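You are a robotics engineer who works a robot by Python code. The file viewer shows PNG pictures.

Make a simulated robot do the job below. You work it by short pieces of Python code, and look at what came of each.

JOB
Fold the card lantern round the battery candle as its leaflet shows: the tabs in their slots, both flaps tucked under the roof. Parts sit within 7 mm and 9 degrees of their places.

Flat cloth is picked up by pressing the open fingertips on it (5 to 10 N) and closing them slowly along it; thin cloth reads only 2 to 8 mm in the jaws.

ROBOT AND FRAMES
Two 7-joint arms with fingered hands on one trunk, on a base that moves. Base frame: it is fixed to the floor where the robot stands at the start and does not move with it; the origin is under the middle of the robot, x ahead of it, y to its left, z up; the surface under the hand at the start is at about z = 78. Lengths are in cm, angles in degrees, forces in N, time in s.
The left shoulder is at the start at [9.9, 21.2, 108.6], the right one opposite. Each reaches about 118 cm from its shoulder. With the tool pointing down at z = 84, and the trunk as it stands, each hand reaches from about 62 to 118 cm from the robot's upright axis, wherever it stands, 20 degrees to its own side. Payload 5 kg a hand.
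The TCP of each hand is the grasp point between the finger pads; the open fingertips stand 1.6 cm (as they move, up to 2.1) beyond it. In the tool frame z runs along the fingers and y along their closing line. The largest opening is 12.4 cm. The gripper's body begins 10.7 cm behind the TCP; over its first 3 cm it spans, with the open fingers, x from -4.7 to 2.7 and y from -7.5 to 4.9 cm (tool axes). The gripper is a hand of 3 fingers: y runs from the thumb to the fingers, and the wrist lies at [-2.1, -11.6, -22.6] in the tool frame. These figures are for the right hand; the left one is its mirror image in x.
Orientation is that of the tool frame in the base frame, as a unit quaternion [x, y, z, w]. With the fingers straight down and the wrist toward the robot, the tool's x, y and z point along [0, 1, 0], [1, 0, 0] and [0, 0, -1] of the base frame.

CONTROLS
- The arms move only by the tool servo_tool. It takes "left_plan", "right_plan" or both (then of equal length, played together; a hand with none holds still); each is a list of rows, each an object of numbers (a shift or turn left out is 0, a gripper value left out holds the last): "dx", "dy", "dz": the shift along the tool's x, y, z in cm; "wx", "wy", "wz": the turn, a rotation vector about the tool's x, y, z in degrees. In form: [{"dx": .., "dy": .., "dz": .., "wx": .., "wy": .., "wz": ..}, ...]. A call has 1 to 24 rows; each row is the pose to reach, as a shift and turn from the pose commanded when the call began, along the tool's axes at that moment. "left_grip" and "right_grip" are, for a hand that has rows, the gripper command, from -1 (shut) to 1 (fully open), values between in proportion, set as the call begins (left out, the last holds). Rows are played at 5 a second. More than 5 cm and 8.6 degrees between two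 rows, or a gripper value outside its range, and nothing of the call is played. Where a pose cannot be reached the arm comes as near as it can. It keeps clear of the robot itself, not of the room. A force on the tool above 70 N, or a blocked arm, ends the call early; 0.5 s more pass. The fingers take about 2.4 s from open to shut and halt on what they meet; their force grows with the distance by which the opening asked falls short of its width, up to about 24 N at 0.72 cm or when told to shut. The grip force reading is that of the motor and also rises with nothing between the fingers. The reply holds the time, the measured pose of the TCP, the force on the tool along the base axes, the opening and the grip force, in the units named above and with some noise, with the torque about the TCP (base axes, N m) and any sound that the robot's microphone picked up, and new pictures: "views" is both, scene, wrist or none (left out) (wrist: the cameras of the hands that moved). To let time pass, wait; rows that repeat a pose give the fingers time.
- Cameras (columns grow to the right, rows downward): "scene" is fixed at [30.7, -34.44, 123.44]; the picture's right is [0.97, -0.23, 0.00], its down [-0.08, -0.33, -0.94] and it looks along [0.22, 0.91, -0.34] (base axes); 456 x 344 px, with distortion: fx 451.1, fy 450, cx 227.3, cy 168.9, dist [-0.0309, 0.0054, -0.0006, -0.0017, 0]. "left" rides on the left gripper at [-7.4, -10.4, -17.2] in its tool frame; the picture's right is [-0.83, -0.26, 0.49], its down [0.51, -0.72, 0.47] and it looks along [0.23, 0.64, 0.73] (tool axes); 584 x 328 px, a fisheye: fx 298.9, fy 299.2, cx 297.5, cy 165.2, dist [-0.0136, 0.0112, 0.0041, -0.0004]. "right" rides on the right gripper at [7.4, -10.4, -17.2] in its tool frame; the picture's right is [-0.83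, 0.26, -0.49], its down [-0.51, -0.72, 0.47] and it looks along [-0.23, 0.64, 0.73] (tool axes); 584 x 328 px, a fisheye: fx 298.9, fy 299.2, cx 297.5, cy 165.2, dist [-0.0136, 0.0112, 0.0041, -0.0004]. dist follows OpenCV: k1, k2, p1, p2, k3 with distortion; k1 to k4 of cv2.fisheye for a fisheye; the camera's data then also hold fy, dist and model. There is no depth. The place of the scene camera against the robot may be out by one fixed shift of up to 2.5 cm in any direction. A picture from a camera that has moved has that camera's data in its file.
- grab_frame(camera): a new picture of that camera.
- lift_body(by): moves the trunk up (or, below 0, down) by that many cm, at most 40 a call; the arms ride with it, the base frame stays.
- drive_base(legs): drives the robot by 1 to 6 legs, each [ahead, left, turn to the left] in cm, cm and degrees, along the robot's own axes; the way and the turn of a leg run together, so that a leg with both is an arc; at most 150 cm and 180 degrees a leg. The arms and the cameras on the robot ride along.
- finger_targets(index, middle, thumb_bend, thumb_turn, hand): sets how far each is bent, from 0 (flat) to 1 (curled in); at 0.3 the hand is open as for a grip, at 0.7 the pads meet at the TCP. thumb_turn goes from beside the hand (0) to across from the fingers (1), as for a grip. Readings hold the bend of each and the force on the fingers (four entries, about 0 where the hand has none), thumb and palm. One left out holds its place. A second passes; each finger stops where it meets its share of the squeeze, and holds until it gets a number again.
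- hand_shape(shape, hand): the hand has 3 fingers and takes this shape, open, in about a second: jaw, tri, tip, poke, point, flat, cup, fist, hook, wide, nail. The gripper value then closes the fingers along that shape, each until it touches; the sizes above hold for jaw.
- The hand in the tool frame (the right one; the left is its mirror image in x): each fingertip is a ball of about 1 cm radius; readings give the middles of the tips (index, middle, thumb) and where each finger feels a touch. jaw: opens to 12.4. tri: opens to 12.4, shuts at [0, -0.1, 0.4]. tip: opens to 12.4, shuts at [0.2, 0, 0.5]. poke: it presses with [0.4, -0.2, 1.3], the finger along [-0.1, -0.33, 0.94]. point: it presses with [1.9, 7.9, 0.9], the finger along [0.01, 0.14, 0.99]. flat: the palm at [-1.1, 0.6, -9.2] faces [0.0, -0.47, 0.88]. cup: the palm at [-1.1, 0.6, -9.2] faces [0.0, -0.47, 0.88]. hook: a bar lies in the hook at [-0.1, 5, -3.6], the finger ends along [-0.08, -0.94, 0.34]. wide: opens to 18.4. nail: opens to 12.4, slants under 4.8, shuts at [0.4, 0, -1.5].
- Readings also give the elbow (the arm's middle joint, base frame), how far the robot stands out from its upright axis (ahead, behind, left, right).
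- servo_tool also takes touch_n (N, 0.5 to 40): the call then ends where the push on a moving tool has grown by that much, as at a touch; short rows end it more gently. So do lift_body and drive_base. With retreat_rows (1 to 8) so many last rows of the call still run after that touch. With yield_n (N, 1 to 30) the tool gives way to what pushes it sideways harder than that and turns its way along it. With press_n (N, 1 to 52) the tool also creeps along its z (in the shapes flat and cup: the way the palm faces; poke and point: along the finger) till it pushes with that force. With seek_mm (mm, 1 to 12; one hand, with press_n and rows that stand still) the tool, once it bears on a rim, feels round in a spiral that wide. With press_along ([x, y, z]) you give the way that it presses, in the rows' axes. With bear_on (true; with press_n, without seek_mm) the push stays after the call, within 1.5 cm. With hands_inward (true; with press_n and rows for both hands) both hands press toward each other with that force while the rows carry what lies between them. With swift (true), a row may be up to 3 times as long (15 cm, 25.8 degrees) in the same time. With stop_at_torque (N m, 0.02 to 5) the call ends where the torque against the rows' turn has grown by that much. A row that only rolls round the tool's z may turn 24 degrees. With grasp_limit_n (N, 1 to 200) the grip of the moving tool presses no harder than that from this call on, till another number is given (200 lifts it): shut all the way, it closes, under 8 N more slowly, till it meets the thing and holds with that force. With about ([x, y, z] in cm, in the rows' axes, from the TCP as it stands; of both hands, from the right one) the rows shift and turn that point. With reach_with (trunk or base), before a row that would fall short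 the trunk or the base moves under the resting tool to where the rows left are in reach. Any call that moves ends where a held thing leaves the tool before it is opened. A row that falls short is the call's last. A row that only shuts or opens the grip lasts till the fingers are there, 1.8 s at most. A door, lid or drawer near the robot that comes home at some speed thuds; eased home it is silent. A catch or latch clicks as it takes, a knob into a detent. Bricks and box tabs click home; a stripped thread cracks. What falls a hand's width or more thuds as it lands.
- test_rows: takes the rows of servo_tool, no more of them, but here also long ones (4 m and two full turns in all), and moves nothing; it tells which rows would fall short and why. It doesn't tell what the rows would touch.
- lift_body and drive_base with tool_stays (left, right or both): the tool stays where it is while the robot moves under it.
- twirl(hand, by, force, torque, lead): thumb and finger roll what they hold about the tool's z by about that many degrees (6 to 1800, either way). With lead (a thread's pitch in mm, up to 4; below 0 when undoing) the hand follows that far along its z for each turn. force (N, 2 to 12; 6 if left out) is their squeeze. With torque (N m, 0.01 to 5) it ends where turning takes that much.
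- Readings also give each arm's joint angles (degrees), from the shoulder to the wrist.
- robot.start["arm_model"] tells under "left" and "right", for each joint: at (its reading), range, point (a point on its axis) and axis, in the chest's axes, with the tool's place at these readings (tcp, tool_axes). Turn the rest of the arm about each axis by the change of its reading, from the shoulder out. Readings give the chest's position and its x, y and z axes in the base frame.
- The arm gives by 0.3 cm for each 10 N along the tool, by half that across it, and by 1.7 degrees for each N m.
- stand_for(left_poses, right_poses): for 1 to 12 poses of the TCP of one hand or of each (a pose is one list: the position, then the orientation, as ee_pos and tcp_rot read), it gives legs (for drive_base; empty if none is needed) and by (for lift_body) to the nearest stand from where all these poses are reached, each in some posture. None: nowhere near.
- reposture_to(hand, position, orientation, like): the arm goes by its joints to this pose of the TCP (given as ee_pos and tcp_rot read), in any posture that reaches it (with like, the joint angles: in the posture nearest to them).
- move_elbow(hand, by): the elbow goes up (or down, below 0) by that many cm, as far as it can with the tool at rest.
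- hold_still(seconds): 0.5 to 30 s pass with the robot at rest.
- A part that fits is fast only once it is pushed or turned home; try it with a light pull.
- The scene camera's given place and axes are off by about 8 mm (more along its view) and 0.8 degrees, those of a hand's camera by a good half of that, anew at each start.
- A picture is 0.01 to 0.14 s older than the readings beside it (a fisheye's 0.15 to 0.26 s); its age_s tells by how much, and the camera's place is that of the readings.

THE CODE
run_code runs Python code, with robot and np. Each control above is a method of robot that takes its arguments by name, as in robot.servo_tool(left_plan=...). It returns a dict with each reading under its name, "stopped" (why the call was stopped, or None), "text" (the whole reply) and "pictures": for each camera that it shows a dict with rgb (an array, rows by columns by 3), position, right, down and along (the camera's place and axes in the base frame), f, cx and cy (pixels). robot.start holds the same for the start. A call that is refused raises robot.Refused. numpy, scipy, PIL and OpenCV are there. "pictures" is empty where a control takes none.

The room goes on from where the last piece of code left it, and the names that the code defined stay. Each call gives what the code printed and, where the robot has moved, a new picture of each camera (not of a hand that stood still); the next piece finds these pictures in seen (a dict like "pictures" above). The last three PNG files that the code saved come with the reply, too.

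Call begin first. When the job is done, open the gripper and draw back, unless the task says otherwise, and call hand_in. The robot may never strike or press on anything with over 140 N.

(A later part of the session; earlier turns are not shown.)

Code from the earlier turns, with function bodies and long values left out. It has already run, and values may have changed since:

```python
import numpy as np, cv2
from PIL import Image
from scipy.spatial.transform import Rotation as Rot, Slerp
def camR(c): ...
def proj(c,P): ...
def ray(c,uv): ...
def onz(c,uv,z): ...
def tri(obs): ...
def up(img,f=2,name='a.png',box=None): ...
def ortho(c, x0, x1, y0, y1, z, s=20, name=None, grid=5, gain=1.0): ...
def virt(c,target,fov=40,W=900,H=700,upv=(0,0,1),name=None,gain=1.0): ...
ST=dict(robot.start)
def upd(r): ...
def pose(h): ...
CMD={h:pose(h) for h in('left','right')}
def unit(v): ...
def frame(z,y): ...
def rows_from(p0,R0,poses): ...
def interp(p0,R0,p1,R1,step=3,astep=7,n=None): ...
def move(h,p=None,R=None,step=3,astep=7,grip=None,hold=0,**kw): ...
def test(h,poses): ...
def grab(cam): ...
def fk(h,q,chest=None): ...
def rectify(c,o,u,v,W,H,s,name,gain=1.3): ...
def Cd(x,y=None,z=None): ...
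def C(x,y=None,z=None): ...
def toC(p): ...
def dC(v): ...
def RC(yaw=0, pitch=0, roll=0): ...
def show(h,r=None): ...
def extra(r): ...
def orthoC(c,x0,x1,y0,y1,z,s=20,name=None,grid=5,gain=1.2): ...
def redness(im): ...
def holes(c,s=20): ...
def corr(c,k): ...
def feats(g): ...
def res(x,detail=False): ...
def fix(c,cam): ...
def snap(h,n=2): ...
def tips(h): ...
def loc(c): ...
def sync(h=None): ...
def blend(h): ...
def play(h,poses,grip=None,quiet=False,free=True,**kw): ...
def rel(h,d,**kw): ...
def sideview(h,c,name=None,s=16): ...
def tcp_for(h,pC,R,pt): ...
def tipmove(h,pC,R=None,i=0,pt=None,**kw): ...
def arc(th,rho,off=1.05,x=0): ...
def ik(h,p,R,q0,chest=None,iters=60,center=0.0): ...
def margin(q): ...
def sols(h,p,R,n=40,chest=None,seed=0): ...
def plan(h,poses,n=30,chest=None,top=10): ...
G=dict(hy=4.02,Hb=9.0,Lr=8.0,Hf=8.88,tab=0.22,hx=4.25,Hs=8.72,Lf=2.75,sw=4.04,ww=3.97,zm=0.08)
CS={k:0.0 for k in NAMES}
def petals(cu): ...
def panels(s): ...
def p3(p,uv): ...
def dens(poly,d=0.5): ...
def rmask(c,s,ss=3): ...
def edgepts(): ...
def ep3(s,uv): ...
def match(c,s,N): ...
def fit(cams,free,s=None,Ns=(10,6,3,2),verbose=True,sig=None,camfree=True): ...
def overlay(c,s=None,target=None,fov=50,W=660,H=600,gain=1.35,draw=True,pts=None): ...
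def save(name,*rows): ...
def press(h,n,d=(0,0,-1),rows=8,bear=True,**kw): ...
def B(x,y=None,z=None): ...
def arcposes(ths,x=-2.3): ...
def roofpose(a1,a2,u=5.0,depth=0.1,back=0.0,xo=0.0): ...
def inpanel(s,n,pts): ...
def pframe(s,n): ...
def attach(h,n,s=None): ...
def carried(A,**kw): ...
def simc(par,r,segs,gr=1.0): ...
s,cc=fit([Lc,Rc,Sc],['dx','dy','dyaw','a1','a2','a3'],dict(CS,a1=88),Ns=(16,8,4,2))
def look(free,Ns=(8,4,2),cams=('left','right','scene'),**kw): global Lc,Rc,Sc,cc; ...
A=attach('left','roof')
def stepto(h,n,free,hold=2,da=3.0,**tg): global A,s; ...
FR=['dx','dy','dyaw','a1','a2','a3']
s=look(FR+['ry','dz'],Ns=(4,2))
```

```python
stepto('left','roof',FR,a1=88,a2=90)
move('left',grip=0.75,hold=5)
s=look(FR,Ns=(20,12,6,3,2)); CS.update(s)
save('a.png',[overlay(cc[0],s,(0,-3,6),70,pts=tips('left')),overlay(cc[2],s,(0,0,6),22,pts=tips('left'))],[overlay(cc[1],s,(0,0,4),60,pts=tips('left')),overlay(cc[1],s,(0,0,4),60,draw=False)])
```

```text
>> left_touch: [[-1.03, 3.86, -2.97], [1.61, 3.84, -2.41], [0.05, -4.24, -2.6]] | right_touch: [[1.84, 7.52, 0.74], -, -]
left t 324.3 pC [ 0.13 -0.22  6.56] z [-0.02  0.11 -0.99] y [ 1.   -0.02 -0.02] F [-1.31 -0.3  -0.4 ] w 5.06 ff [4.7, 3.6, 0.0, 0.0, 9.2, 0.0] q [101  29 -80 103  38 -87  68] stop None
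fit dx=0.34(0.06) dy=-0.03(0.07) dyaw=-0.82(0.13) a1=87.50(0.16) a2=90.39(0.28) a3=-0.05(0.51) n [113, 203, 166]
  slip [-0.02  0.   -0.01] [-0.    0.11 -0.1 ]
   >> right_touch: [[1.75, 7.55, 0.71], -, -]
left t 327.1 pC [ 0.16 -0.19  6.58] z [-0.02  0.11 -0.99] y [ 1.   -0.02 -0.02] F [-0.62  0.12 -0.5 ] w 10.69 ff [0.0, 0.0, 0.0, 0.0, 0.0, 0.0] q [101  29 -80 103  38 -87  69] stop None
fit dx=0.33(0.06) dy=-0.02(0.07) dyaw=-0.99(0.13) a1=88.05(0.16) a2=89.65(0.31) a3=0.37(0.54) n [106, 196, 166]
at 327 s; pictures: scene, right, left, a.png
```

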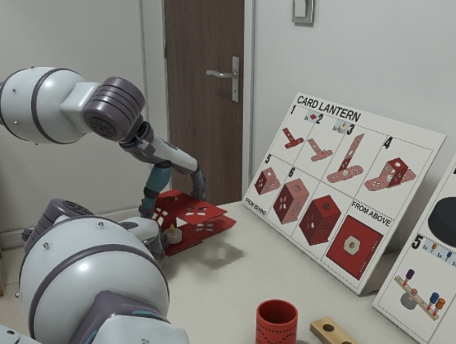

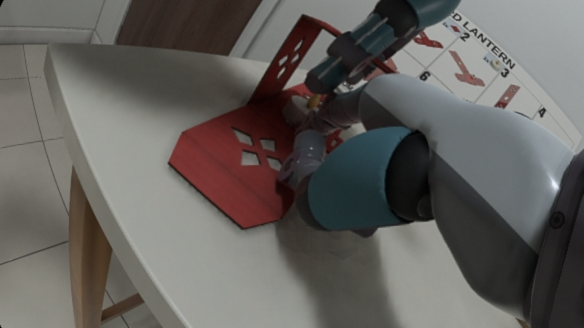

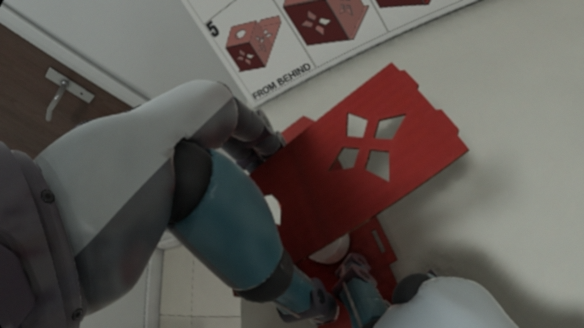

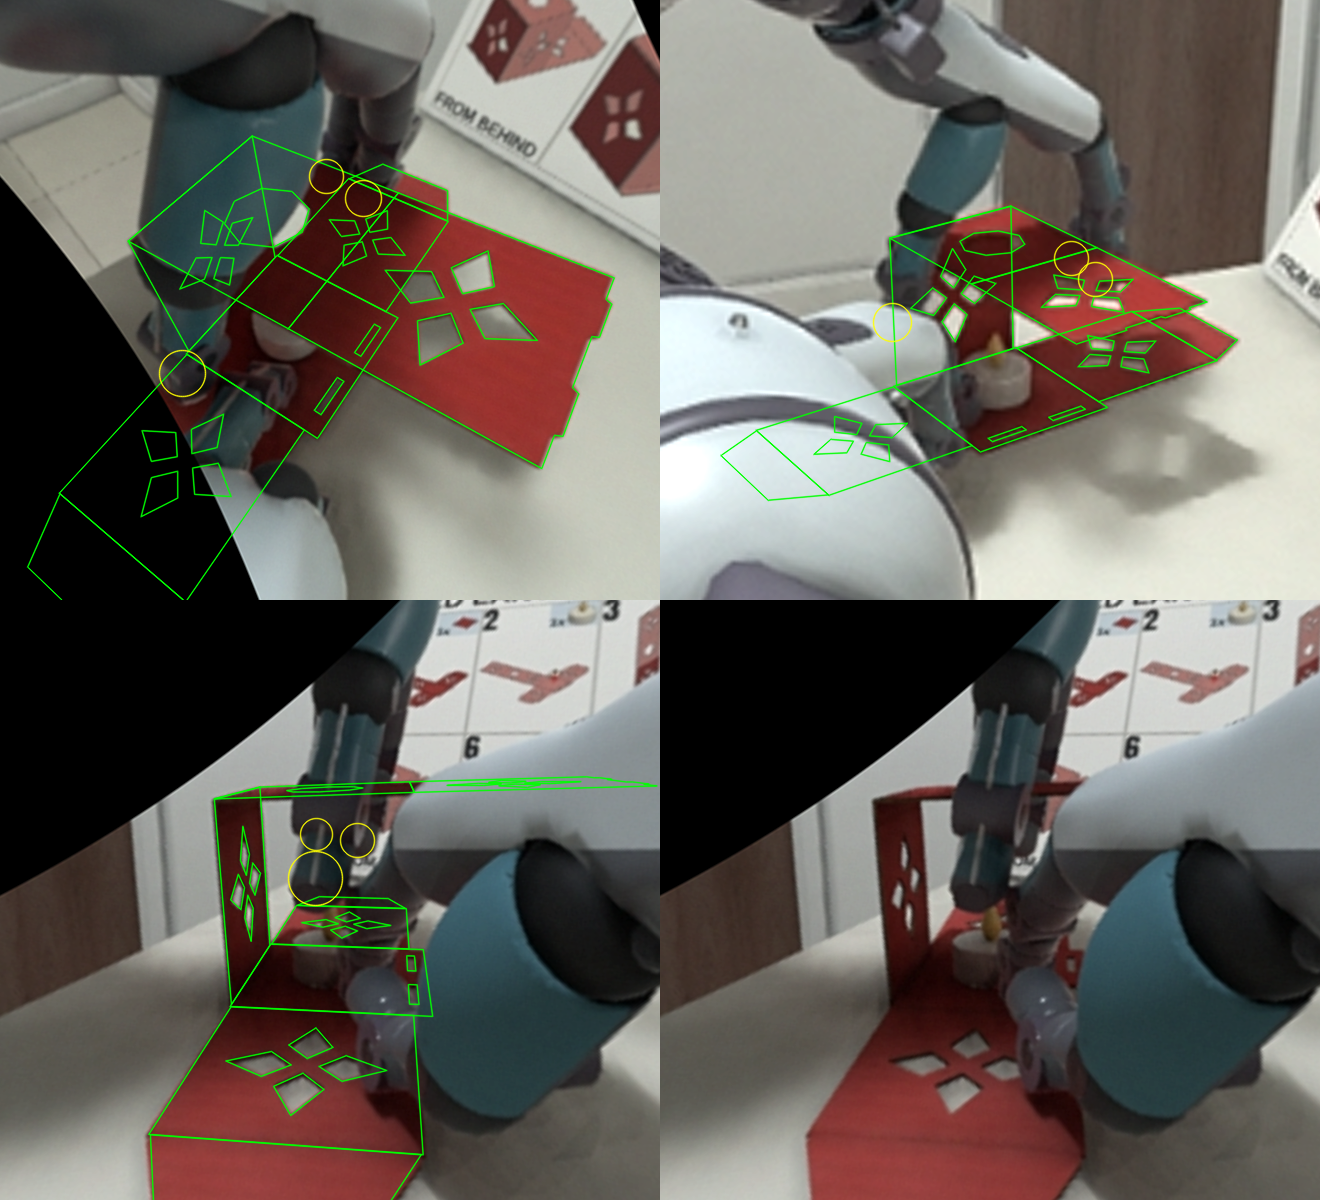

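```python
def pinchpose(n,u,v,beta,s,side=1,back=0.0,ysign=1):
    # flat pinch at (u,v) of panel n; tool z along side*v turned by beta toward +u; tool y = ysign*inner normal
    P=panels(s)[n]; nn=np.cross(P['v'],P['u']); b=np.radians(beta)
    z=side*P['v']*np.cos(b)+P['u']*np.sin(b)
    return C(p3(P,[u,v])-z*back),frame(Cd(z),Cd(nn*ysign))
for beta in (15,30):
    st=[(88,90,0),(88,82,30),(90,75,60),(92,70,90),(98,68,120),(90,88,92),(90,90,90)]
    ps=[pinchpose('front',4.8,-2.9,beta,CS,back=6)]+[pinchpose('front',4.8,-2.9,beta,dict(CS,a1=a,a2=b,a3=c)) for a,b,c in st]
    for p,R in ps[1::3]: print(toC(p),'wrist',toC(p+R.apply([-2.1,-11.6,-22.6])),'cam',toC(p+R.apply([7.4,-10.4,-17.2])))
    rs_=plan('right',ps,n=50,top=8)
```

```text
[-2.71 -8.42  9.52] wrist [-23.85   0.22  20.84] cam [-21.28 -10.44  20.01]
[-2.66 -5.35  6.98] wrist [-24.09 -13.58  18.06] cam [-21.37 -15.76   7.63]
[-2.64 -3.95  4.28] wrist [-24.12 -15.18  12.16] cam [-21.34 -14.03   1.58]
17 [  45    8  -40  123  -29  -98 -135] [  32   -4   -6  117   39  -52 -118] [-54. -26.  -4.] [-64. -18.  -6.]
15 [  49   12  -44  123  -26 -100 -130] [  32    2  -10  117   38  -48 -112] [-51. -29.  -3.] [-64. -23.  -6.]
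15 [  49   12  -44  123  -25 -100 -130] [  32    3  -10  117   38  -48 -111] [-51. -29.  -2.] [-64. -23.  -6.]
15 [  49   12  -44  123  -25 -100 -130] [  32    3  -10  117   38  -48 -111] [-51. -29.  -2.] [-64. -23.  -6.]
12 [  54   17  -50  123  -20 -103 -123] [  34   10  -16  117   35  -43 -102] [-48. -33.  -0.] [-62. -29.  -5.]
10 [  59   20  -55  123  -16 -105 -116] [ 36  17 -21 117  32 -39 -92] [-45. -35.   2.] [-61. -34.  -4.]
9 [  95   30  -93  123   12 -106  -79] [ 63  44 -60 117  -7 -29 -23] [-30. -42.  23.] [-48. -53.  12.]
7 [  73   27  -69  123   -5 -108 -101] [ 44  30 -35 117  20 -31 -66] [-38. -40.  10.] [-56. -44.   1.]
[-2.71 -8.42  9.52] wrist [-21.     5.41  20.66] cam [-21.26  -5.55  19.84]
[-2.66 -5.35  6.98] wrist [-21.3  -12.01  23.04] cam [-21.41 -14.25  12.28]
[-2.64 -3.95  4.28] wrist [-21.36 -15.23  17.4 ] cam [-21.41 -14.03   6.47]
6 [  53    4  -46  114  -36 -109 -122] [  37  -10   -1  118   30  -72 -108] [-48. -22.  -2.] [-60. -13.  -5.]
6 [  50    2  -43  114  -39 -106 -125] [  37  -14    1  118   29  -74 -112] [-50. -21.  -3.] [-60. -10.  -4.]
6 [  50    2  -43  114  -39 -106 -125] [  37  -14    1  118   29  -74 -112] [-50. -21.  -3.] [-60. -10.  -4.]
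3 [  48    0  -41  114  -41 -104 -128] [  37  -17    3  118   28  -75 -115] [-52. -19.  -3.] [-60.  -8.  -3.]
0 [  62   12  -56  114  -24 -115 -110] [ 39   5 -12 118  33 -63 -94] [-42. -28.   2.] [-58. -25.  -5.]
0 [  34  -23  -24  114  -59  -82 -146] [  38  -20    6  118   27  -77 -118] [-63.  -2.  -2.] [-60.  -5.  -3.]
0 [  34  -23  -24  114  -59  -82 -146] [  38  -20    6  118   27  -77 -118] [-63.  -2.  -2.] [-60.  -5.  -3.]
0 [  34  -23  -24  114  -59  -82 -146] [  38  -20    6  118   27  -77 -118] [-63.  -2.  -2.] [-60.  -5.  -3.]
at 327 s; pictures: none, as the robot has not moved
```

```python
CS.update(a3=0)
p,R=roofpose(CS['a1'],CS['a2'],u=3.9,depth=-2.2); move('left',p,R,step=0.6,astep=2,hold=2)
print(inpanel(CS,'roof',tips('left')))
move('left',grip=-1,hold=8,grasp_limit_n=7)
move('left',grip=-1,hold=4,grasp_limit_n=14)
s=look(FR,Ns=(8,4,2)); CS.update(s)
print(inpanel(CS,'roof',tips('left')))
save('a.png',[overlay(cc[0],s,(0,-3,6),70,pts=tips('left')),overlay(cc[1],s,(0,0,4),60,draw=False)])
```

```text
>> right_touch: [[1.91, 7.5, 0.78], -, -]
left t 328.8 pC [0.28 0.26 6.97] z [-0.   -0.04 -1.  ] y [ 1.   -0.02 -0.  ] F [-0.03  0.36  0.3 ] w 10.69 ff [0.0, 0.0, 0.1, 0.1, 0.1, 0.1] q [ 98  33 -77 105  38 -80  71] stop None
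[[ 4.72  6.35  2.76]
 [ 2.29  6.44  2.7 ]
 [ 3.99 -6.54  2.5 ]]
   >> left_touch: [[-1.09, 3.95, -2.23], [1.59, 3.9, -2.34], [-0.13, -4.2, -2.48]] | right_touch: [[1.9, 7.44, 0.7], -, -]
left t 332.4 pC [0.24 0.26 6.95] z [-0.   -0.04 -1.  ] y [ 1.   -0.02 -0.  ] F [-2.82  0.08  0.5 ] w 5.34 ff [4.8, 3.0, 0.0, 0.0, 9.6, 0.1] q [ 98  33 -77 105  38 -80  71] stop None
   >> left_touch: [[-0.98, 3.9, -2.39], [1.56, 3.92, -2.33], [-0.07, -4.2, -2.37]] | right_touch: [[1.97, 7.46, 0.66], -, -]
left t 333.5 pC [0.23 0.25 6.96] z [-0.01 -0.05 -1.  ] y [ 1.   -0.02 -0.01] F [-2.44  0.56  0.2 ] w 5.17 ff [10.3, 5.3, 0.0, 0.0, 17.8, 0.0] q [ 98  33 -77 105  39 -80  71] stop None
fit dx=0.32(0.06) dy=-0.05(0.07) dyaw=-1.01(0.13) a1=87.99(0.16) a2=87.95(0.30) a3=0.22(0.51) n [114, 199, 168]
[[ 4.66  3.44  2.86]
 [ 2.27  2.28  2.75]
 [ 3.91 -4.37  2.7 ]]
at 334 s; pictures: scene, left, a.png
```

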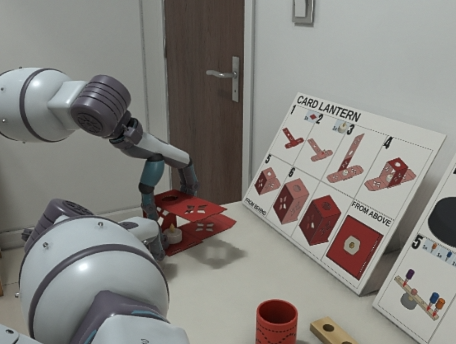

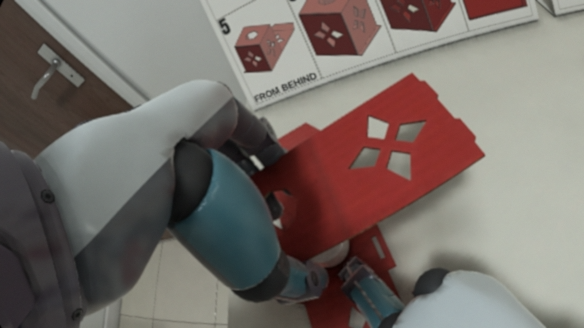

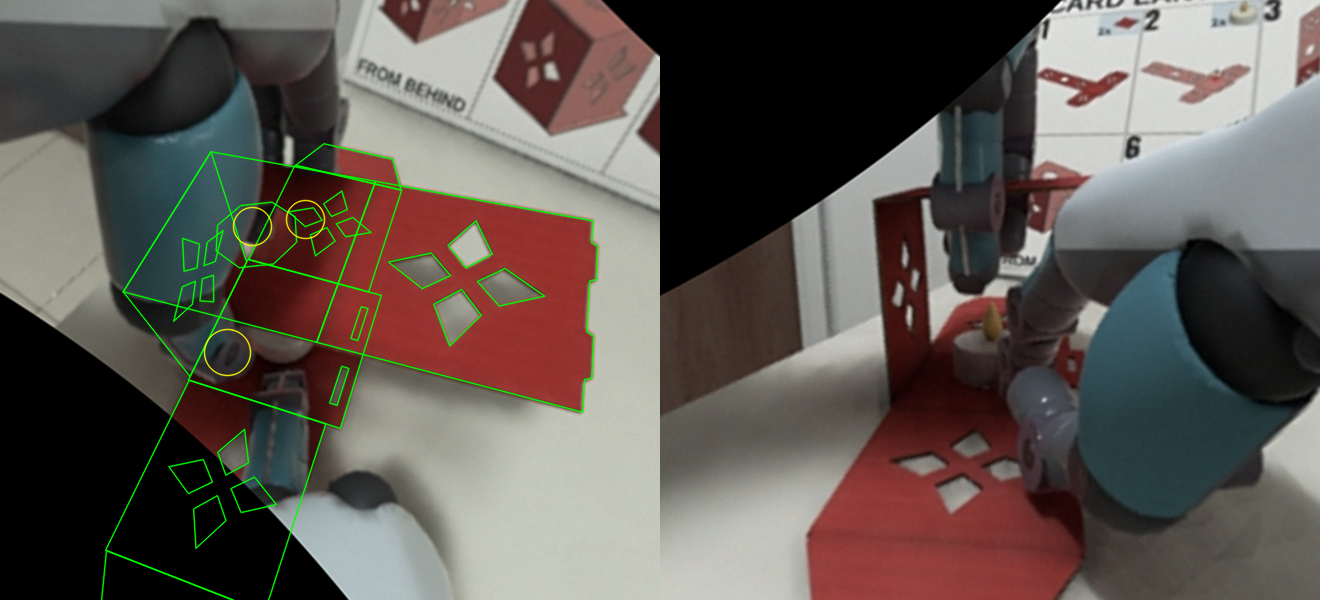

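```python
rel('left',[-0.08,0,0],hold=2,free=False)
stepto('left','roof',FR,a1=91,a2=82,da=1.5)
sync('right')
ptR=np.array(ST['right_fingertips'][0]); t0=toC(CMD['right'][0]+CMD['right'][1].apply(ptR)); print(t0)
tipmove('right',t0+np.array([-0.2,0,0.9]),step=0.2,hold=1)
tipmove('right',(-9,-6,4.5),step=1.5,hold=1)
tipmove('right',(-9,-14,11),RC(40,12),hold=1)
s=look(FR+['dz','rx','ry'],Ns=(8,4,2)); show('left')
save('a.png',[overlay(cc[0],s,(0,-3,6),70,pts=tips('left')),overlay(cc[1],s,(0,0,4),50)])
```

```text
>> left_touch: [[-1.0, 3.86, -2.44], [1.52, 3.91, -2.33], [-0.09, -4.16, -2.43]] | right_touch: [[1.89, 7.59, 0.7], -, -]
left t 334.5 pC [0.24 0.26 6.96] z [-0.01 -0.05 -1.  ] y [ 1.   -0.02 -0.01] F [-1.95 -0.63 -0.9 ] w 5.17 ff [10.5, 5.3, 0.0, 0.0, 17.4, 0.0] q [ 98  33 -77 105  39 -80  71] stop None
   >> left_touch: [[-0.99, 3.83, -2.4], [1.61, 3.92, -2.31], [0.06, -4.26, -2.42]] | right_touch: [[1.91, 7.52, 0.71], -, -]
left t 335.8 pC [ 0.21 -0.31  7.14] z [-0.   -0.09 -1.  ] y [ 1.   -0.02 -0.  ] F [-1.88  0.94 -0.1 ] w 5.17 ff [10.6, 5.4, 0.0, 0.0, 17.7, 0.0] q [ 97  33 -76 106  39 -78  72] stop None
fit dx=0.34(0.06) dy=-0.05(0.07) dyaw=-1.03(0.13) a1=90.81(0.16) a2=82.25(0.25) a3=0.56(0.45) n [113, 204, 186]
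  slip [ 0.03 -0.01 -0.  ] [ 0.   -0.05  0.02]
[-2.96 -1.53  0.81]
   >> left_touch: [[-1.04, 3.91, -2.39], [1.6, 3.89, -2.44], [0.07, -4.11, -2.42]] | right_touch: [[1.83, 7.23, 1.0], -, -]
right t 337.3 pC [-10.07  -5.31  -1.16] z [ 0.3   0.08 -0.95] y [0.92 0.25 0.31] F [-0.07 -0.53  0.7 ] w 11.89 ff [0.9, 0.0, 0.0, 0.0, 0.0, 0.0] q [ 85  47 -85 124   6 -65  76] stop None
   >> left_touch: [[-1.04, 3.86, -2.42], [1.53, 3.9, -2.35], [-0.08, -4.05, -2.39]]
right t 338.9 pC [-15.5   -9.62   2.  ] z [ 0.3   0.08 -0.95] y [0.92 0.25 0.31] F [-0.63 -0.11 -0.3 ] w 11.89 ff [0.1, 0.0, 0.0, 0.0, 0.1, 0.1] q [ 85  55 -84 134   6 -66  77] stop None
   >> left_touch: [[-1.09, 3.93, -2.37], [1.63, 3.96, -2.43], [0.01, -4.16, -2.39]]
right t 340.3 pC [-13.71 -20.26   9.31] z [ 0.15  0.13 -0.98] y [0.75 0.63 0.2 ] F [-0.02 -0.45  0.  ] w 11.89 ff [0.2, 0.1, 0.0, 0.1, 0.1, 0.1] q [106  72 -92 127  57 -35  28] stop None
fit dx=0.64(0.11) dy=-0.05(0.11) dyaw=-1.31(0.18) a1=88.93(0.35) a2=85.14(0.44) a3=0.09(0.61) dz=0.04(0.12) rx=0.64(0.36) ry=-0.76(0.18) n [114, 234, 0]
left t 340.3 pC [ 0.34 -0.21  7.2 ] z [-0.   -0.09 -1.  ] y [ 1.   -0.02  0.  ] F [ 0.38  0.48 -1.  ] w 5.14 ff [10.7, 4.8, 0.0, 0.0, 16.2, 0.1] q [ 97  33 -76 106  39 -78  72] stop None
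at 340 s; pictures: scene, right, left, a.png
```

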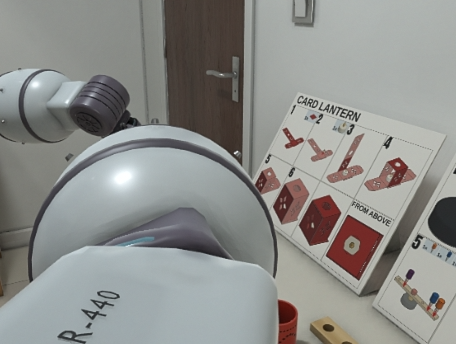

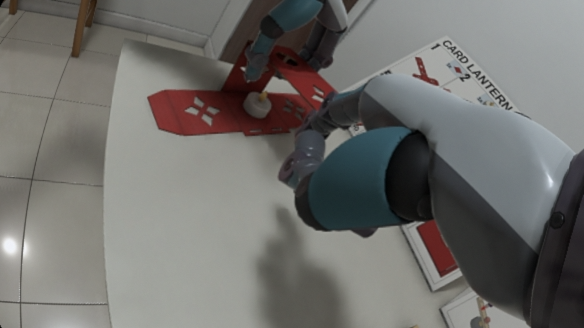

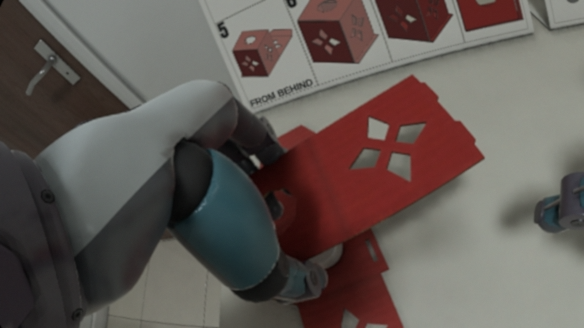

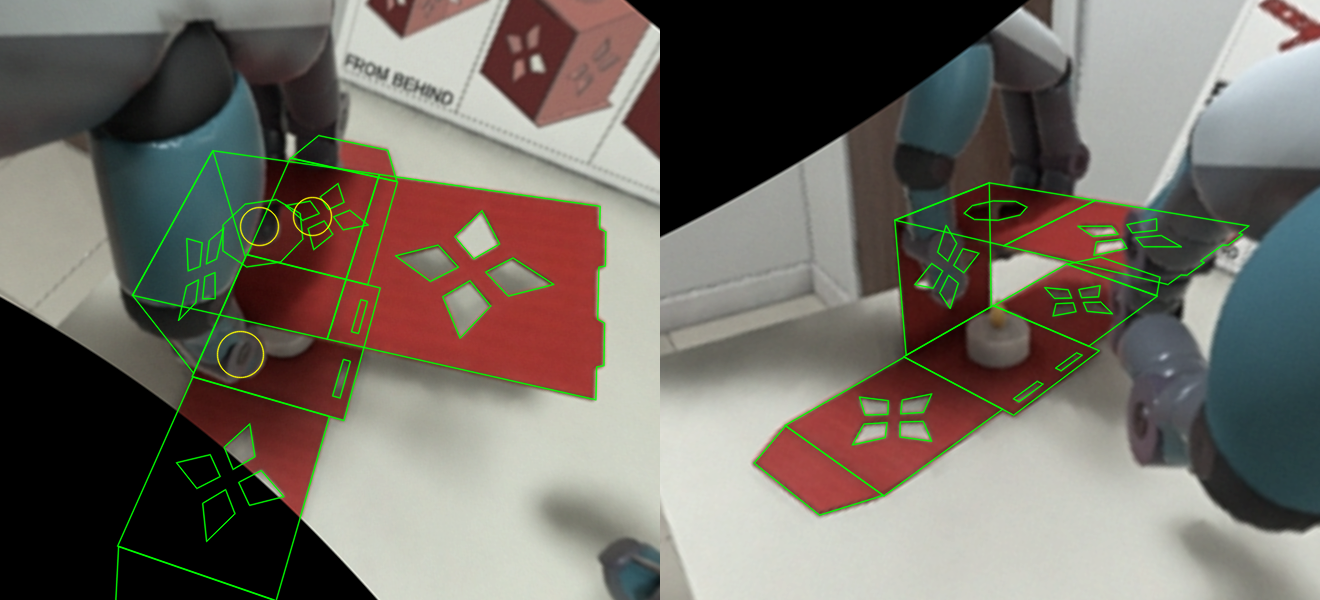

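```python
CS.update(s)
def candle(c,s=None,r0=None):
    s=s or CS; P=panels(s)['floor']; n=np.cross(P['u'],P['v'])
    im=rectify(c,C(p3(P,[4,4])+n*1.68),-Cd(P['v']),-Cd(P['u']),8,8,50,None,1.5)
    cv2.circle(im,(200,200),95,(0,255,0),1,cv2.LINE_AA); cv2.drawMarker(im,(200,200),(0,255,0),cv2.MARKER_CROSS,10,1); return im
Image.fromarray(candle(cc[1])).save('b.png')
ptR=np.array(ST['right_fingertips'][0])
def onpanel(n,u,v,off,**kw):
    P=panels(dict(CS,**kw))[n]; nn=np.cross(P['v'],P['u'])
    return p3(P,[u,v])-nn*off
Rp=RC(60,8)
tipmove('right',(-7,-14,14),Rp,quiet=True)
tipmove('right',onpanel('front',7.4,-1.2,2.2),Rp,hold=2)
ps=[(tcp_for('right',onpanel('front',7.4,-1.2,1.15,a3=a),Rp,ptR),Rp) for a in list(np.arange(-4,61,3.2))+[60,60]]
play('right',ps)
s=look(FR+['dz','rx','ry'],Ns=(20,12,6,3,2),cams=('left','right'),a3=55); show('left')
save('a.png',[overlay(cc[0],s,(0,-3,6),60,pts=tips('right')),overlay(cc[1],s,(0,0,4),50,pts=tips('right'))])
```

```text
>> left_touch: [[-0.95, 3.93, -2.4], [1.58, 3.97, -2.34], [-0.03, -4.11, -2.41]]
right t 342.8 pC [ -3.25 -18.77  11.46] z [ 0.06  0.12 -0.99] y [0.5  0.86 0.14] F [ 0.62 -0.12  0.9 ] w 11.89 ff [0.0, 0.0, 0.0, 0.0, 0.0, 0.1] q [113  60 -92 104 101 -40 -23] stop None
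   >> left_touch: [[-1.23, 4.05, -2.47], [1.81, 4.08, -5.0], [0.04, -3.94, -2.4]] | right_touch: [[2.62, 8.6, 0.66], -, -]
right t 347.4 pC [ -3.08 -16.7    3.36] z [ 0.06  0.12 -0.99] y [0.5  0.86 0.14] F [ 0.65 -0.48 -0.2 ] w 0.03 ff [0.6, 0.0, 0.0, 0.1, 0.1, 0.0] q [107  56 -94 102  96 -34 -23] stop None
fit dx=0.84(0.16) dy=0.15(0.15) dyaw=-3.79(0.46) a1=90.58(1.85) a2=95.32(1.11) a3=37.00(1.42) dz=-0.11(0.19) rx=-0.73(2.11) ry=-2.76(0.42) n [57, 24]
left t 347.4 pC [ 0.32 -0.23  7.22] z [-0.   -0.08 -1.  ] y [ 1.   -0.02 -0.  ] F [-1.1  0.5  0.2] w 4.92 ff [13.2, 0.4, 0.0, 0.1, 14.1, 0.1] q [ 97  33 -76 106  39 -78  72] stop None
at 347 s; pictures: scene, right, b.png, a.png
```

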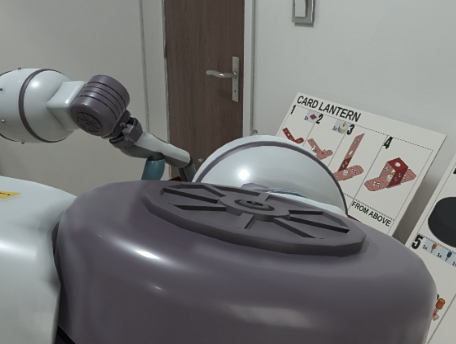

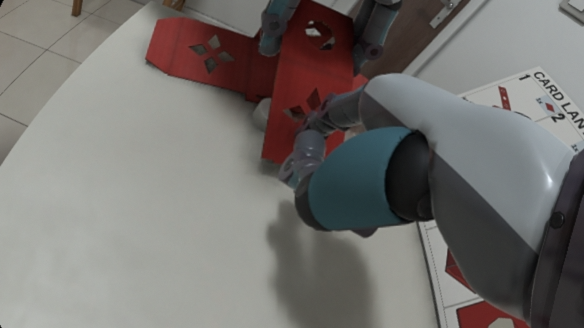

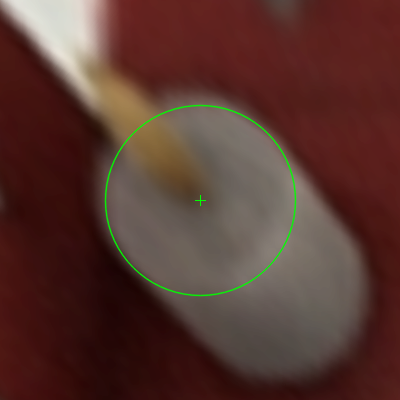

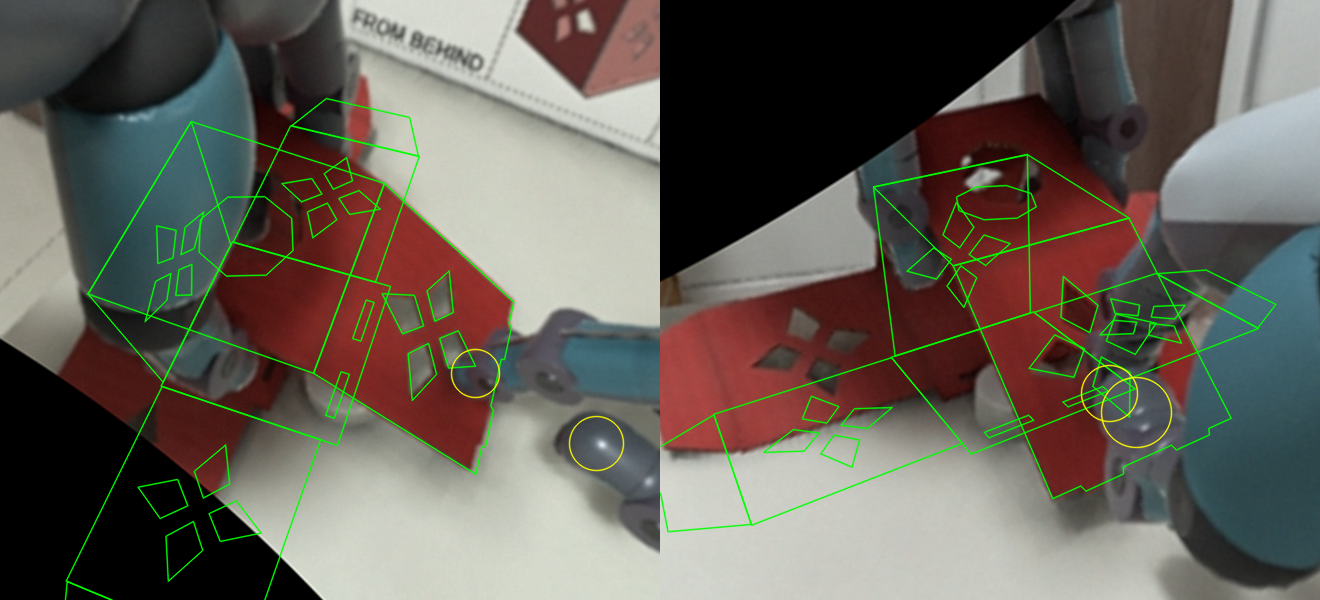

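```python
Lc=snap('left'); Rc=snap('right')
best=None
for rx in (22,30,38):
    o=Rot.from_euler('x',rx,degrees=True).apply([0,0.1,9.0])
    g=dict(CS,rx=rx,ry=0,dy=-0.2-o[1],dz=9.4-o[2],a1=90,a2=85,a3=45-rx)
    s,cc=fit([Lc,Rc],FR+['dz','rx','ry'],g,Ns=(24,16,10,6,3,2),sig=dict(dy=3,dz=3,rx=20))
    n=sum(len(match(c,s,2)[0]) for c in cc)
    if best is None or n>best[0]: best=(n,s,cc)
n,s,cc=best
save('a.png',[overlay(cc[0],s,(0,-1,5),60,pts=tips('right')),overlay(cc[1],s,(0,0,4),55,pts=tips('right'))],[overlay(cc[0],s,(0,-1,5),60,draw=False),overlay(cc[1],s,(0,0,4),55,draw=False)])
print(tips('left'),tips('right'))
```

```text
fit dx=1.39(0.11) dy=3.26(0.11) dyaw=-4.84(0.17) a1=92.39(0.48) a2=96.39(0.54) a3=11.37(0.81) dz=2.13(0.11) rx=22.35(0.47) ry=-3.93(0.22) n [96, 154]
fit dx=1.39(0.11) dy=3.26(0.11) dyaw=-4.84(0.17) a1=92.53(0.48) a2=96.38(0.54) a3=11.38(0.81) dz=2.14(0.11) rx=22.24(0.47) ry=-3.97(0.22) n [97, 154]
fit dx=1.59(0.13) dy=6.42(0.11) dyaw=-4.74(0.24) a1=30.44(0.81) a2=96.05(0.76) a3=11.42(0.96) dz=-0.39(0.12) rx=83.49(0.59) ry=-2.77(0.27) n [73, 131]
[[ 3.92 -1.1   6.89]
 [ 2.36  1.34  6.76]
 [-3.67 -0.22  6.95]] [[ -0.86  -9.08   4.5 ]
 [ -2.68 -19.05  10.15]
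 [ -3.4  -12.78   6.96]]
at 347 s; pictures: a.png
```

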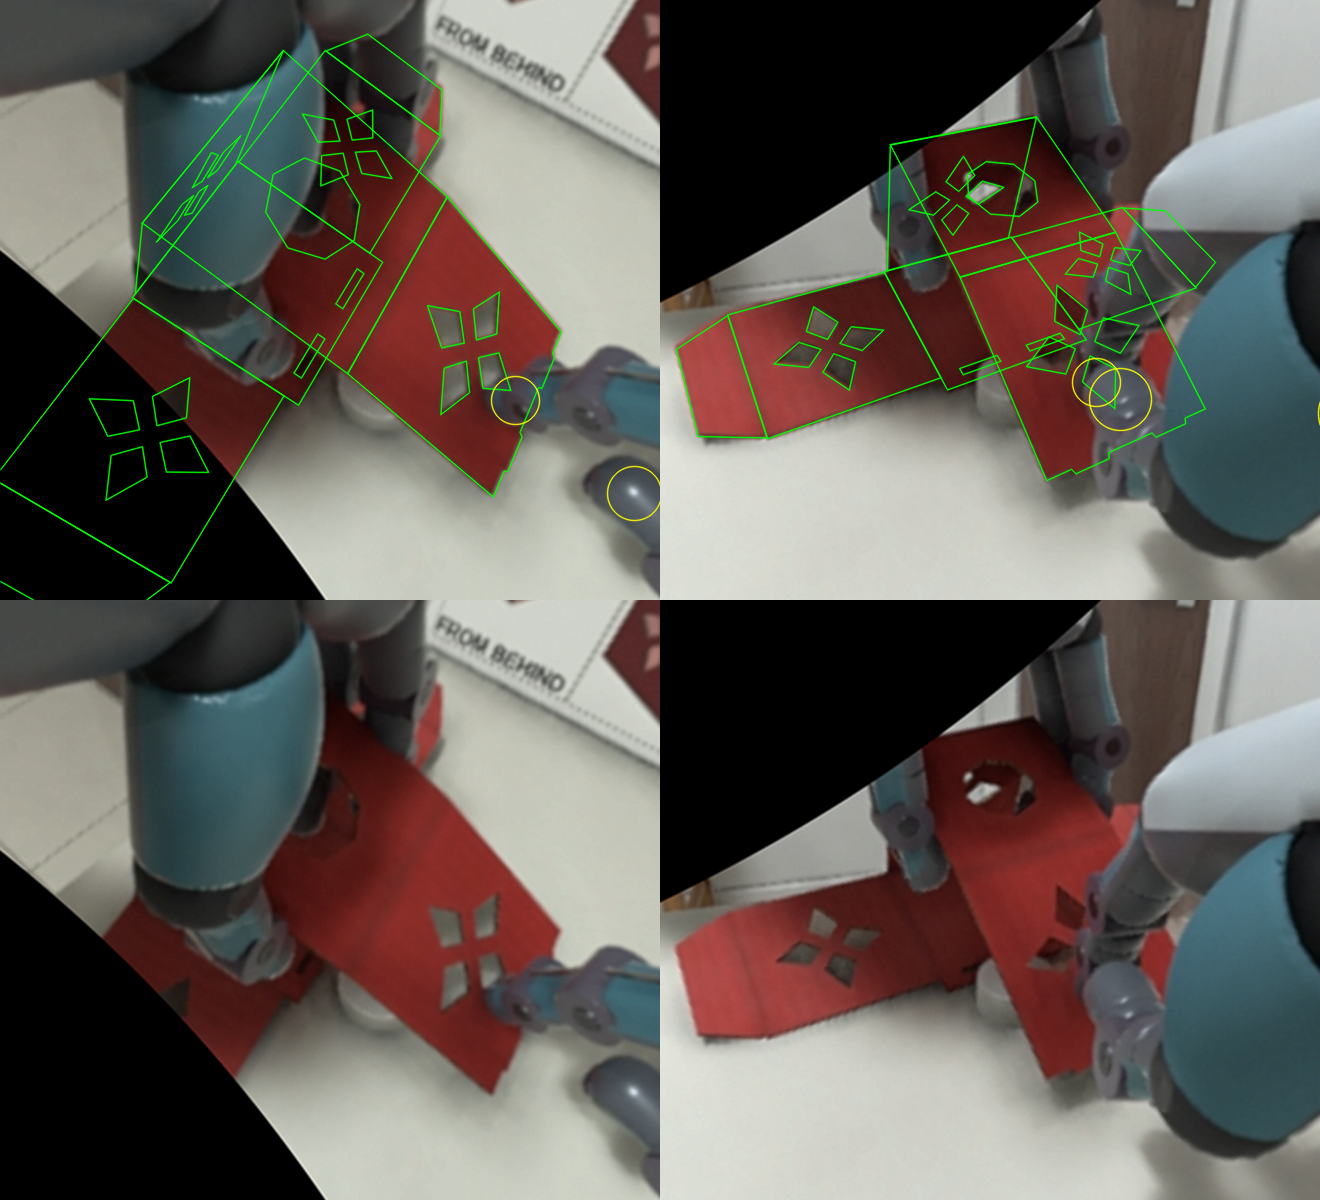

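```python
S_tilt=dict(s)
ps=[(tcp_for('right',onpanel('front',7.4,-1.2,1.15,a3=a),Rp,ptR),Rp) for a in list(np.arange(58,9,-2.2))+[10]]
play('right',ps)
tipmove('right',(-4,-16,13),Rp,hold=1)
Lc=snap('left'); Rc=snap('right'); show('left')
best=None
for g in (dict(S_tilt,a3=2),dict(CS),dict(S_tilt,rx=11,dy=1.6,dz=1,a3=2)):
    s,cc=fit([Lc,Rc],FR+['dz','rx','ry'],g,Ns=(24,16,10,6,3,2),sig=dict(dy=3,dz=3,rx=20))
    n=sum(len(match(c,s,2)[0]) for c in cc)
    if best is None or n>best[0]: best=(n,s,cc)
n,s,cc=best
save('a.png',[overlay(cc[0],s,(0,-1,5),60,pts=tips('right')),overlay(cc[1],s,(0,0,4),55,pts=tips('right'))])
```

```text
>> left_touch: [[-1.01, 4.16, -2.62], -, [-0.06, -3.9, -2.38]]
right t 352.3 pC [ -3.26 -19.01   9.11] z [ 0.06  0.12 -0.99] y [0.5  0.86 0.14] F [ 0.4  -1.14 -0.4 ] w 11.91 ff [0.0, 0.0, 0.1, 0.0, 0.0, 0.0] q [111  59 -92 104 100 -39 -24] stop None
   >> left_touch: [[-1.05, 4.11, -2.65], -, [-0.05, -3.92, -2.39]]
right t 353.6 pC [ -6.07 -23.52  11.75] z [ 0.07  0.12 -0.99] y [0.5  0.86 0.14] F [0.33 0.39 0.  ] w 11.91 ff [0.0, 0.0, 0.0, 0.1, 0.0, 0.0] q [112  66 -91 108 104 -42 -28] stop None
left t 353.6 pC [ 0.35 -0.21  7.2 ] z [-0.   -0.08 -1.  ] y [ 1.   -0.02 -0.  ] F [-0.41 -0.12 -0.2 ] w 4.94 ff [13.1, 0.0, 0.1, 0.0, 13.5, 0.1] q [ 97  33 -76 106  39 -78  72] stop None
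fit dx=1.31(0.12) dy=2.68(0.11) dyaw=-3.95(0.17) a1=96.11(0.52) a2=88.20(0.62) a3=2.48(0.83) dz=1.44(0.12) rx=12.97(0.56) ry=-3.76(0.23) n [105, 157]
fit dx=1.34(0.12) dy=2.70(0.11) dyaw=-4.11(0.19) a1=95.98(0.52) a2=87.69(0.67) a3=2.46(0.82) dz=1.37(0.12) rx=13.33(0.57) ry=-3.76(0.24) n [92, 158]
fit dx=1.31(0.12) dy=2.68(0.11) dyaw=-3.95(0.17) a1=96.11(0.52) a2=88.21(0.62) a3=2.49(0.83) dz=1.43(0.12) rx=12.97(0.56) ry=-3.75(0.23) n [105, 157]
at 354 s; pictures: scene, right, a.png
```

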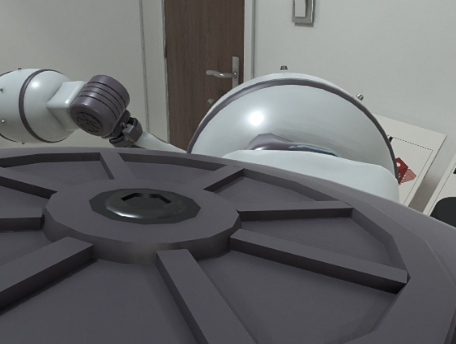

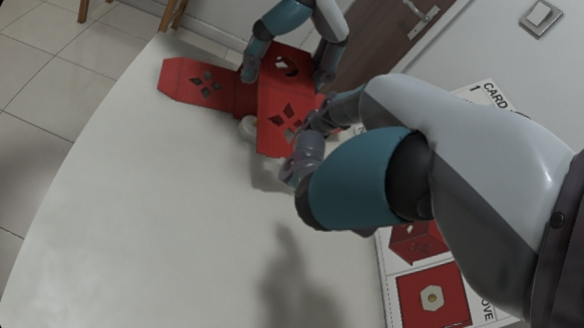

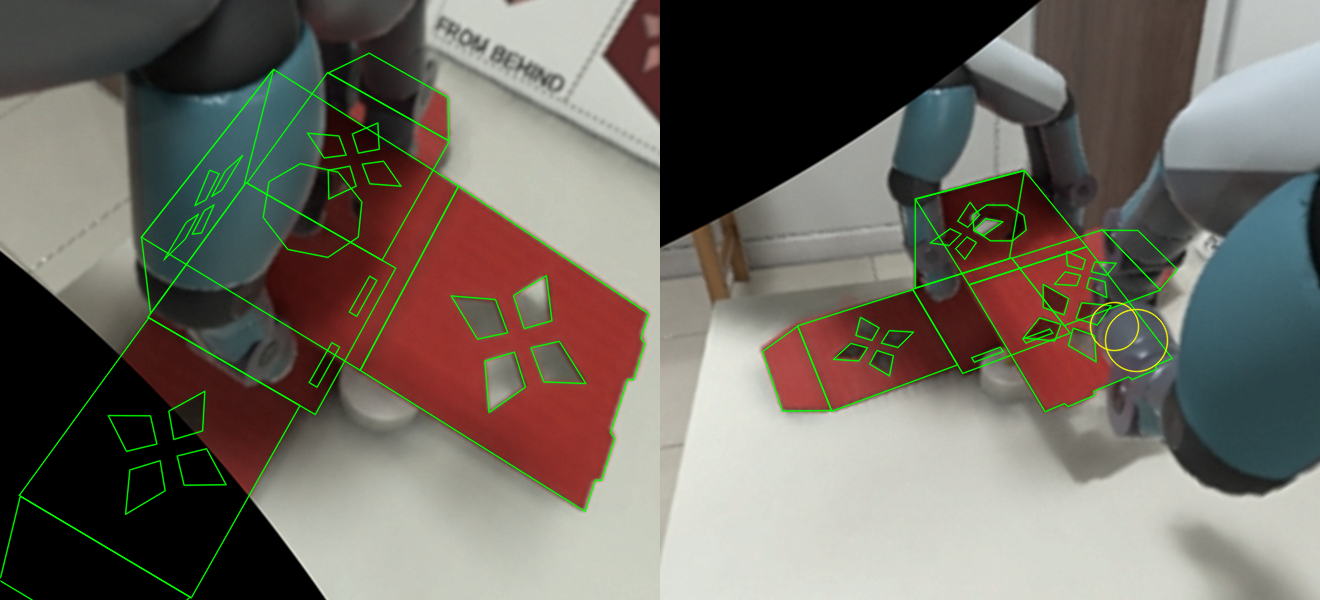

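```python
CS.update(s)
def lowest(s):
    return min(p3(p,p['outer'])[:,2].min() for p in panels(s).values())-G['zm']
print(lowest(CS))
A=attach('left','roof')
tg=dict(dx=0.3,dy=4.0,dyaw=-3.0,a1=88,a2=89,rx=0,ry=0,dz=0)
ps=[]
for t in np.linspace(0.05,1,20):
    st={k:CS[k]+(v-CS[k])*t for k,v in tg.items()}
    st['dy']=CS['dy']+(tg['dy']-CS['dy'])*min(1,t*2)
    st['dz']+=0.35-lowest(dict(CS,**st)); ps.append(carried(A,**st))
play('left',ps+[ps[-1]]*2,free=False)
FA=FR+['dz','rx','ry']
s=look(FA,Ns=(20,12,6,3,2),cams=('left','right'),**dict(tg,dz=0.35)); print(lowest(s))
save('a.png',[overlay(cc[0],s,(0,1,4),60),overlay(cc[1],s,(0,2,4),55)])
```

```text
-0.3011447436404156
   >> left_touch: [[-1.1, 4.06, -2.62], -, [-0.15, -3.99, -2.46]]
left t 358.4 pC [-0.16  3.45  7.24] z [-0.08 -0.43 -0.9 ] y [ 1.   -0.03 -0.08] F [ 0.05  0.09 -0.7 ] w 4.94 ff [13.0, 0.0, 0.1, 0.0, 13.4, 0.0] q [ 90  43 -68 106  51 -60  70] stop None
fit dx=0.27(0.11) dy=4.59(0.11) dyaw=-2.81(0.18) a1=88.19(0.36) a2=85.13(0.46) a3=2.89(0.64) dz=0.22(0.12) rx=3.15(0.34) ry=-0.56(0.19) n [112, 204]
-0.12603869016728142
at 358 s; pictures: scene, left, a.png
```

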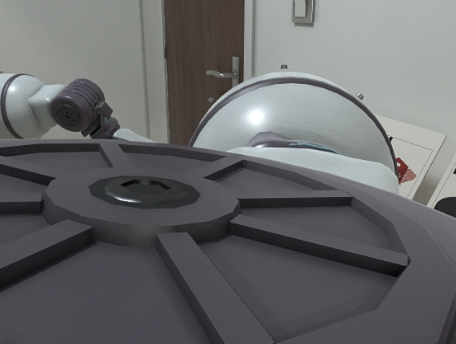

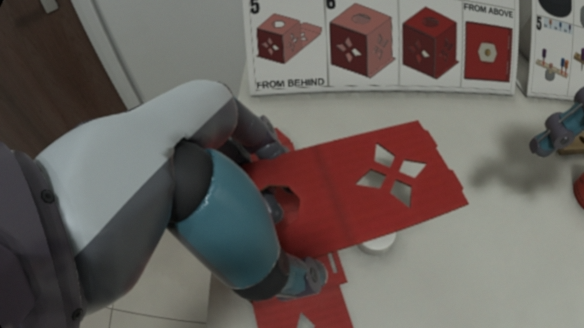

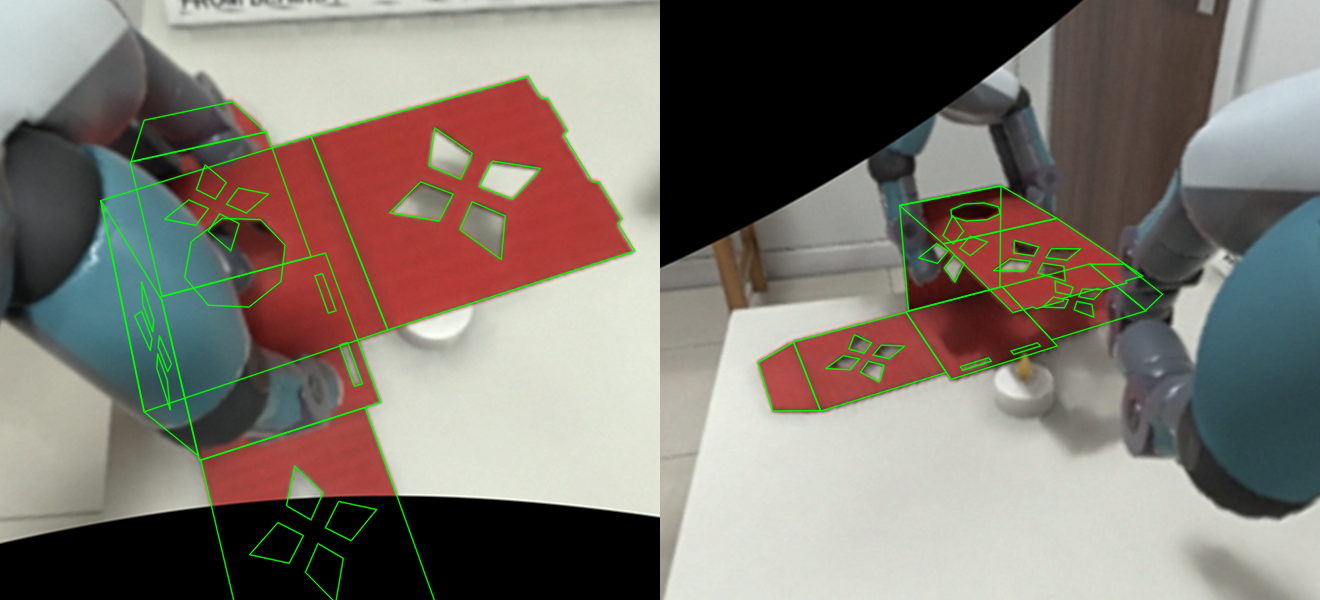

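```python
rel('left',[0,0.1,-0.3],step=0.1,hold=2,free=False)
move('left',grip=0.9,hold=6)
p,R=CMD['left']; move('left',p+Cd(0,2,7),R,step=1.2,hold=1)
move('left',C(-6,14,16),RC(-10,5),hold=2)
r=upd(robot.move_elbow(hand='right',by=-8)); print(toC(ST['right_elbow']))
CS.update(s); CS.update(rx=0,ry=0,dz=0,dy=4.5,a1=89,a2=88)
s=look(FR,Ns=(20,12,6,3,2),cams=('left','right')); CS.update(s)
a=orthoC(cc[1],-5,4,-8,1,1.6,60,grid=1); b=orthoC(cc[0],-5,4,-8,1,1.6,60,grid=1); save('b.png',[a,b])
save('a.png',[overlay(cc[0],s,(0,1,4),60),overlay(cc[1],s,(0,2,4),55)])
```

```text
>> left_touch: [[-1.14, 4.1, -2.58], -, [-0.11, -3.93, -2.35]]
left t 359.7 pC [-0.25  3.52  7.13] z [-0.08 -0.43 -0.9 ] y [ 1.   -0.03 -0.08] F [-0.03  0.36  0.6 ] w 4.94 ff [13.0, 0.0, 0.0, 0.0, 13.4, 0.0] q [ 90  43 -68 106  51 -60  70] stop None
left t 362.9 pC [-0.24  3.5   7.14] z [-0.08 -0.43 -0.9 ] y [ 1.   -0.03 -0.08] F [0.5  0.07 1.1 ] w 11.8 ff [0.0, 0.0, 0.0, 0.0, 0.2, 0.1] q [ 90  43 -68 106  51 -60  70] stop None
left t 364.8 pC [-0.38  5.42 14.04] z [-0.08 -0.43 -0.9 ] y [ 1.   -0.03 -0.08] F [ 0.02  0.45 -0.9 ] w 11.8 ff [0.0, 0.0, 0.0, 0.1, 0.0, 0.1] q [ 95  46 -66 109  57 -64  69] stop None
left t 366.4 pC [-6.16 13.99 15.8 ] z [ 0.09 -0.02 -1.  ] y [ 0.98 -0.17  0.09] F [ 0.39 -0.33 -0.2 ] w 11.8 ff [0.0, 0.1, 0.0, 0.0, 0.1, 0.1] q [100  54 -71 123  46 -75  59] stop None
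[-47.6  -62.97  30.1 ]
fit dx=0.20(0.10) dy=4.48(0.11) dyaw=-2.36(0.16) a1=88.43(0.17) a2=86.02(0.33) a3=1.79(0.60) n [268, 238]
at 368 s; pictures: scene, left, b.png, a.png
```

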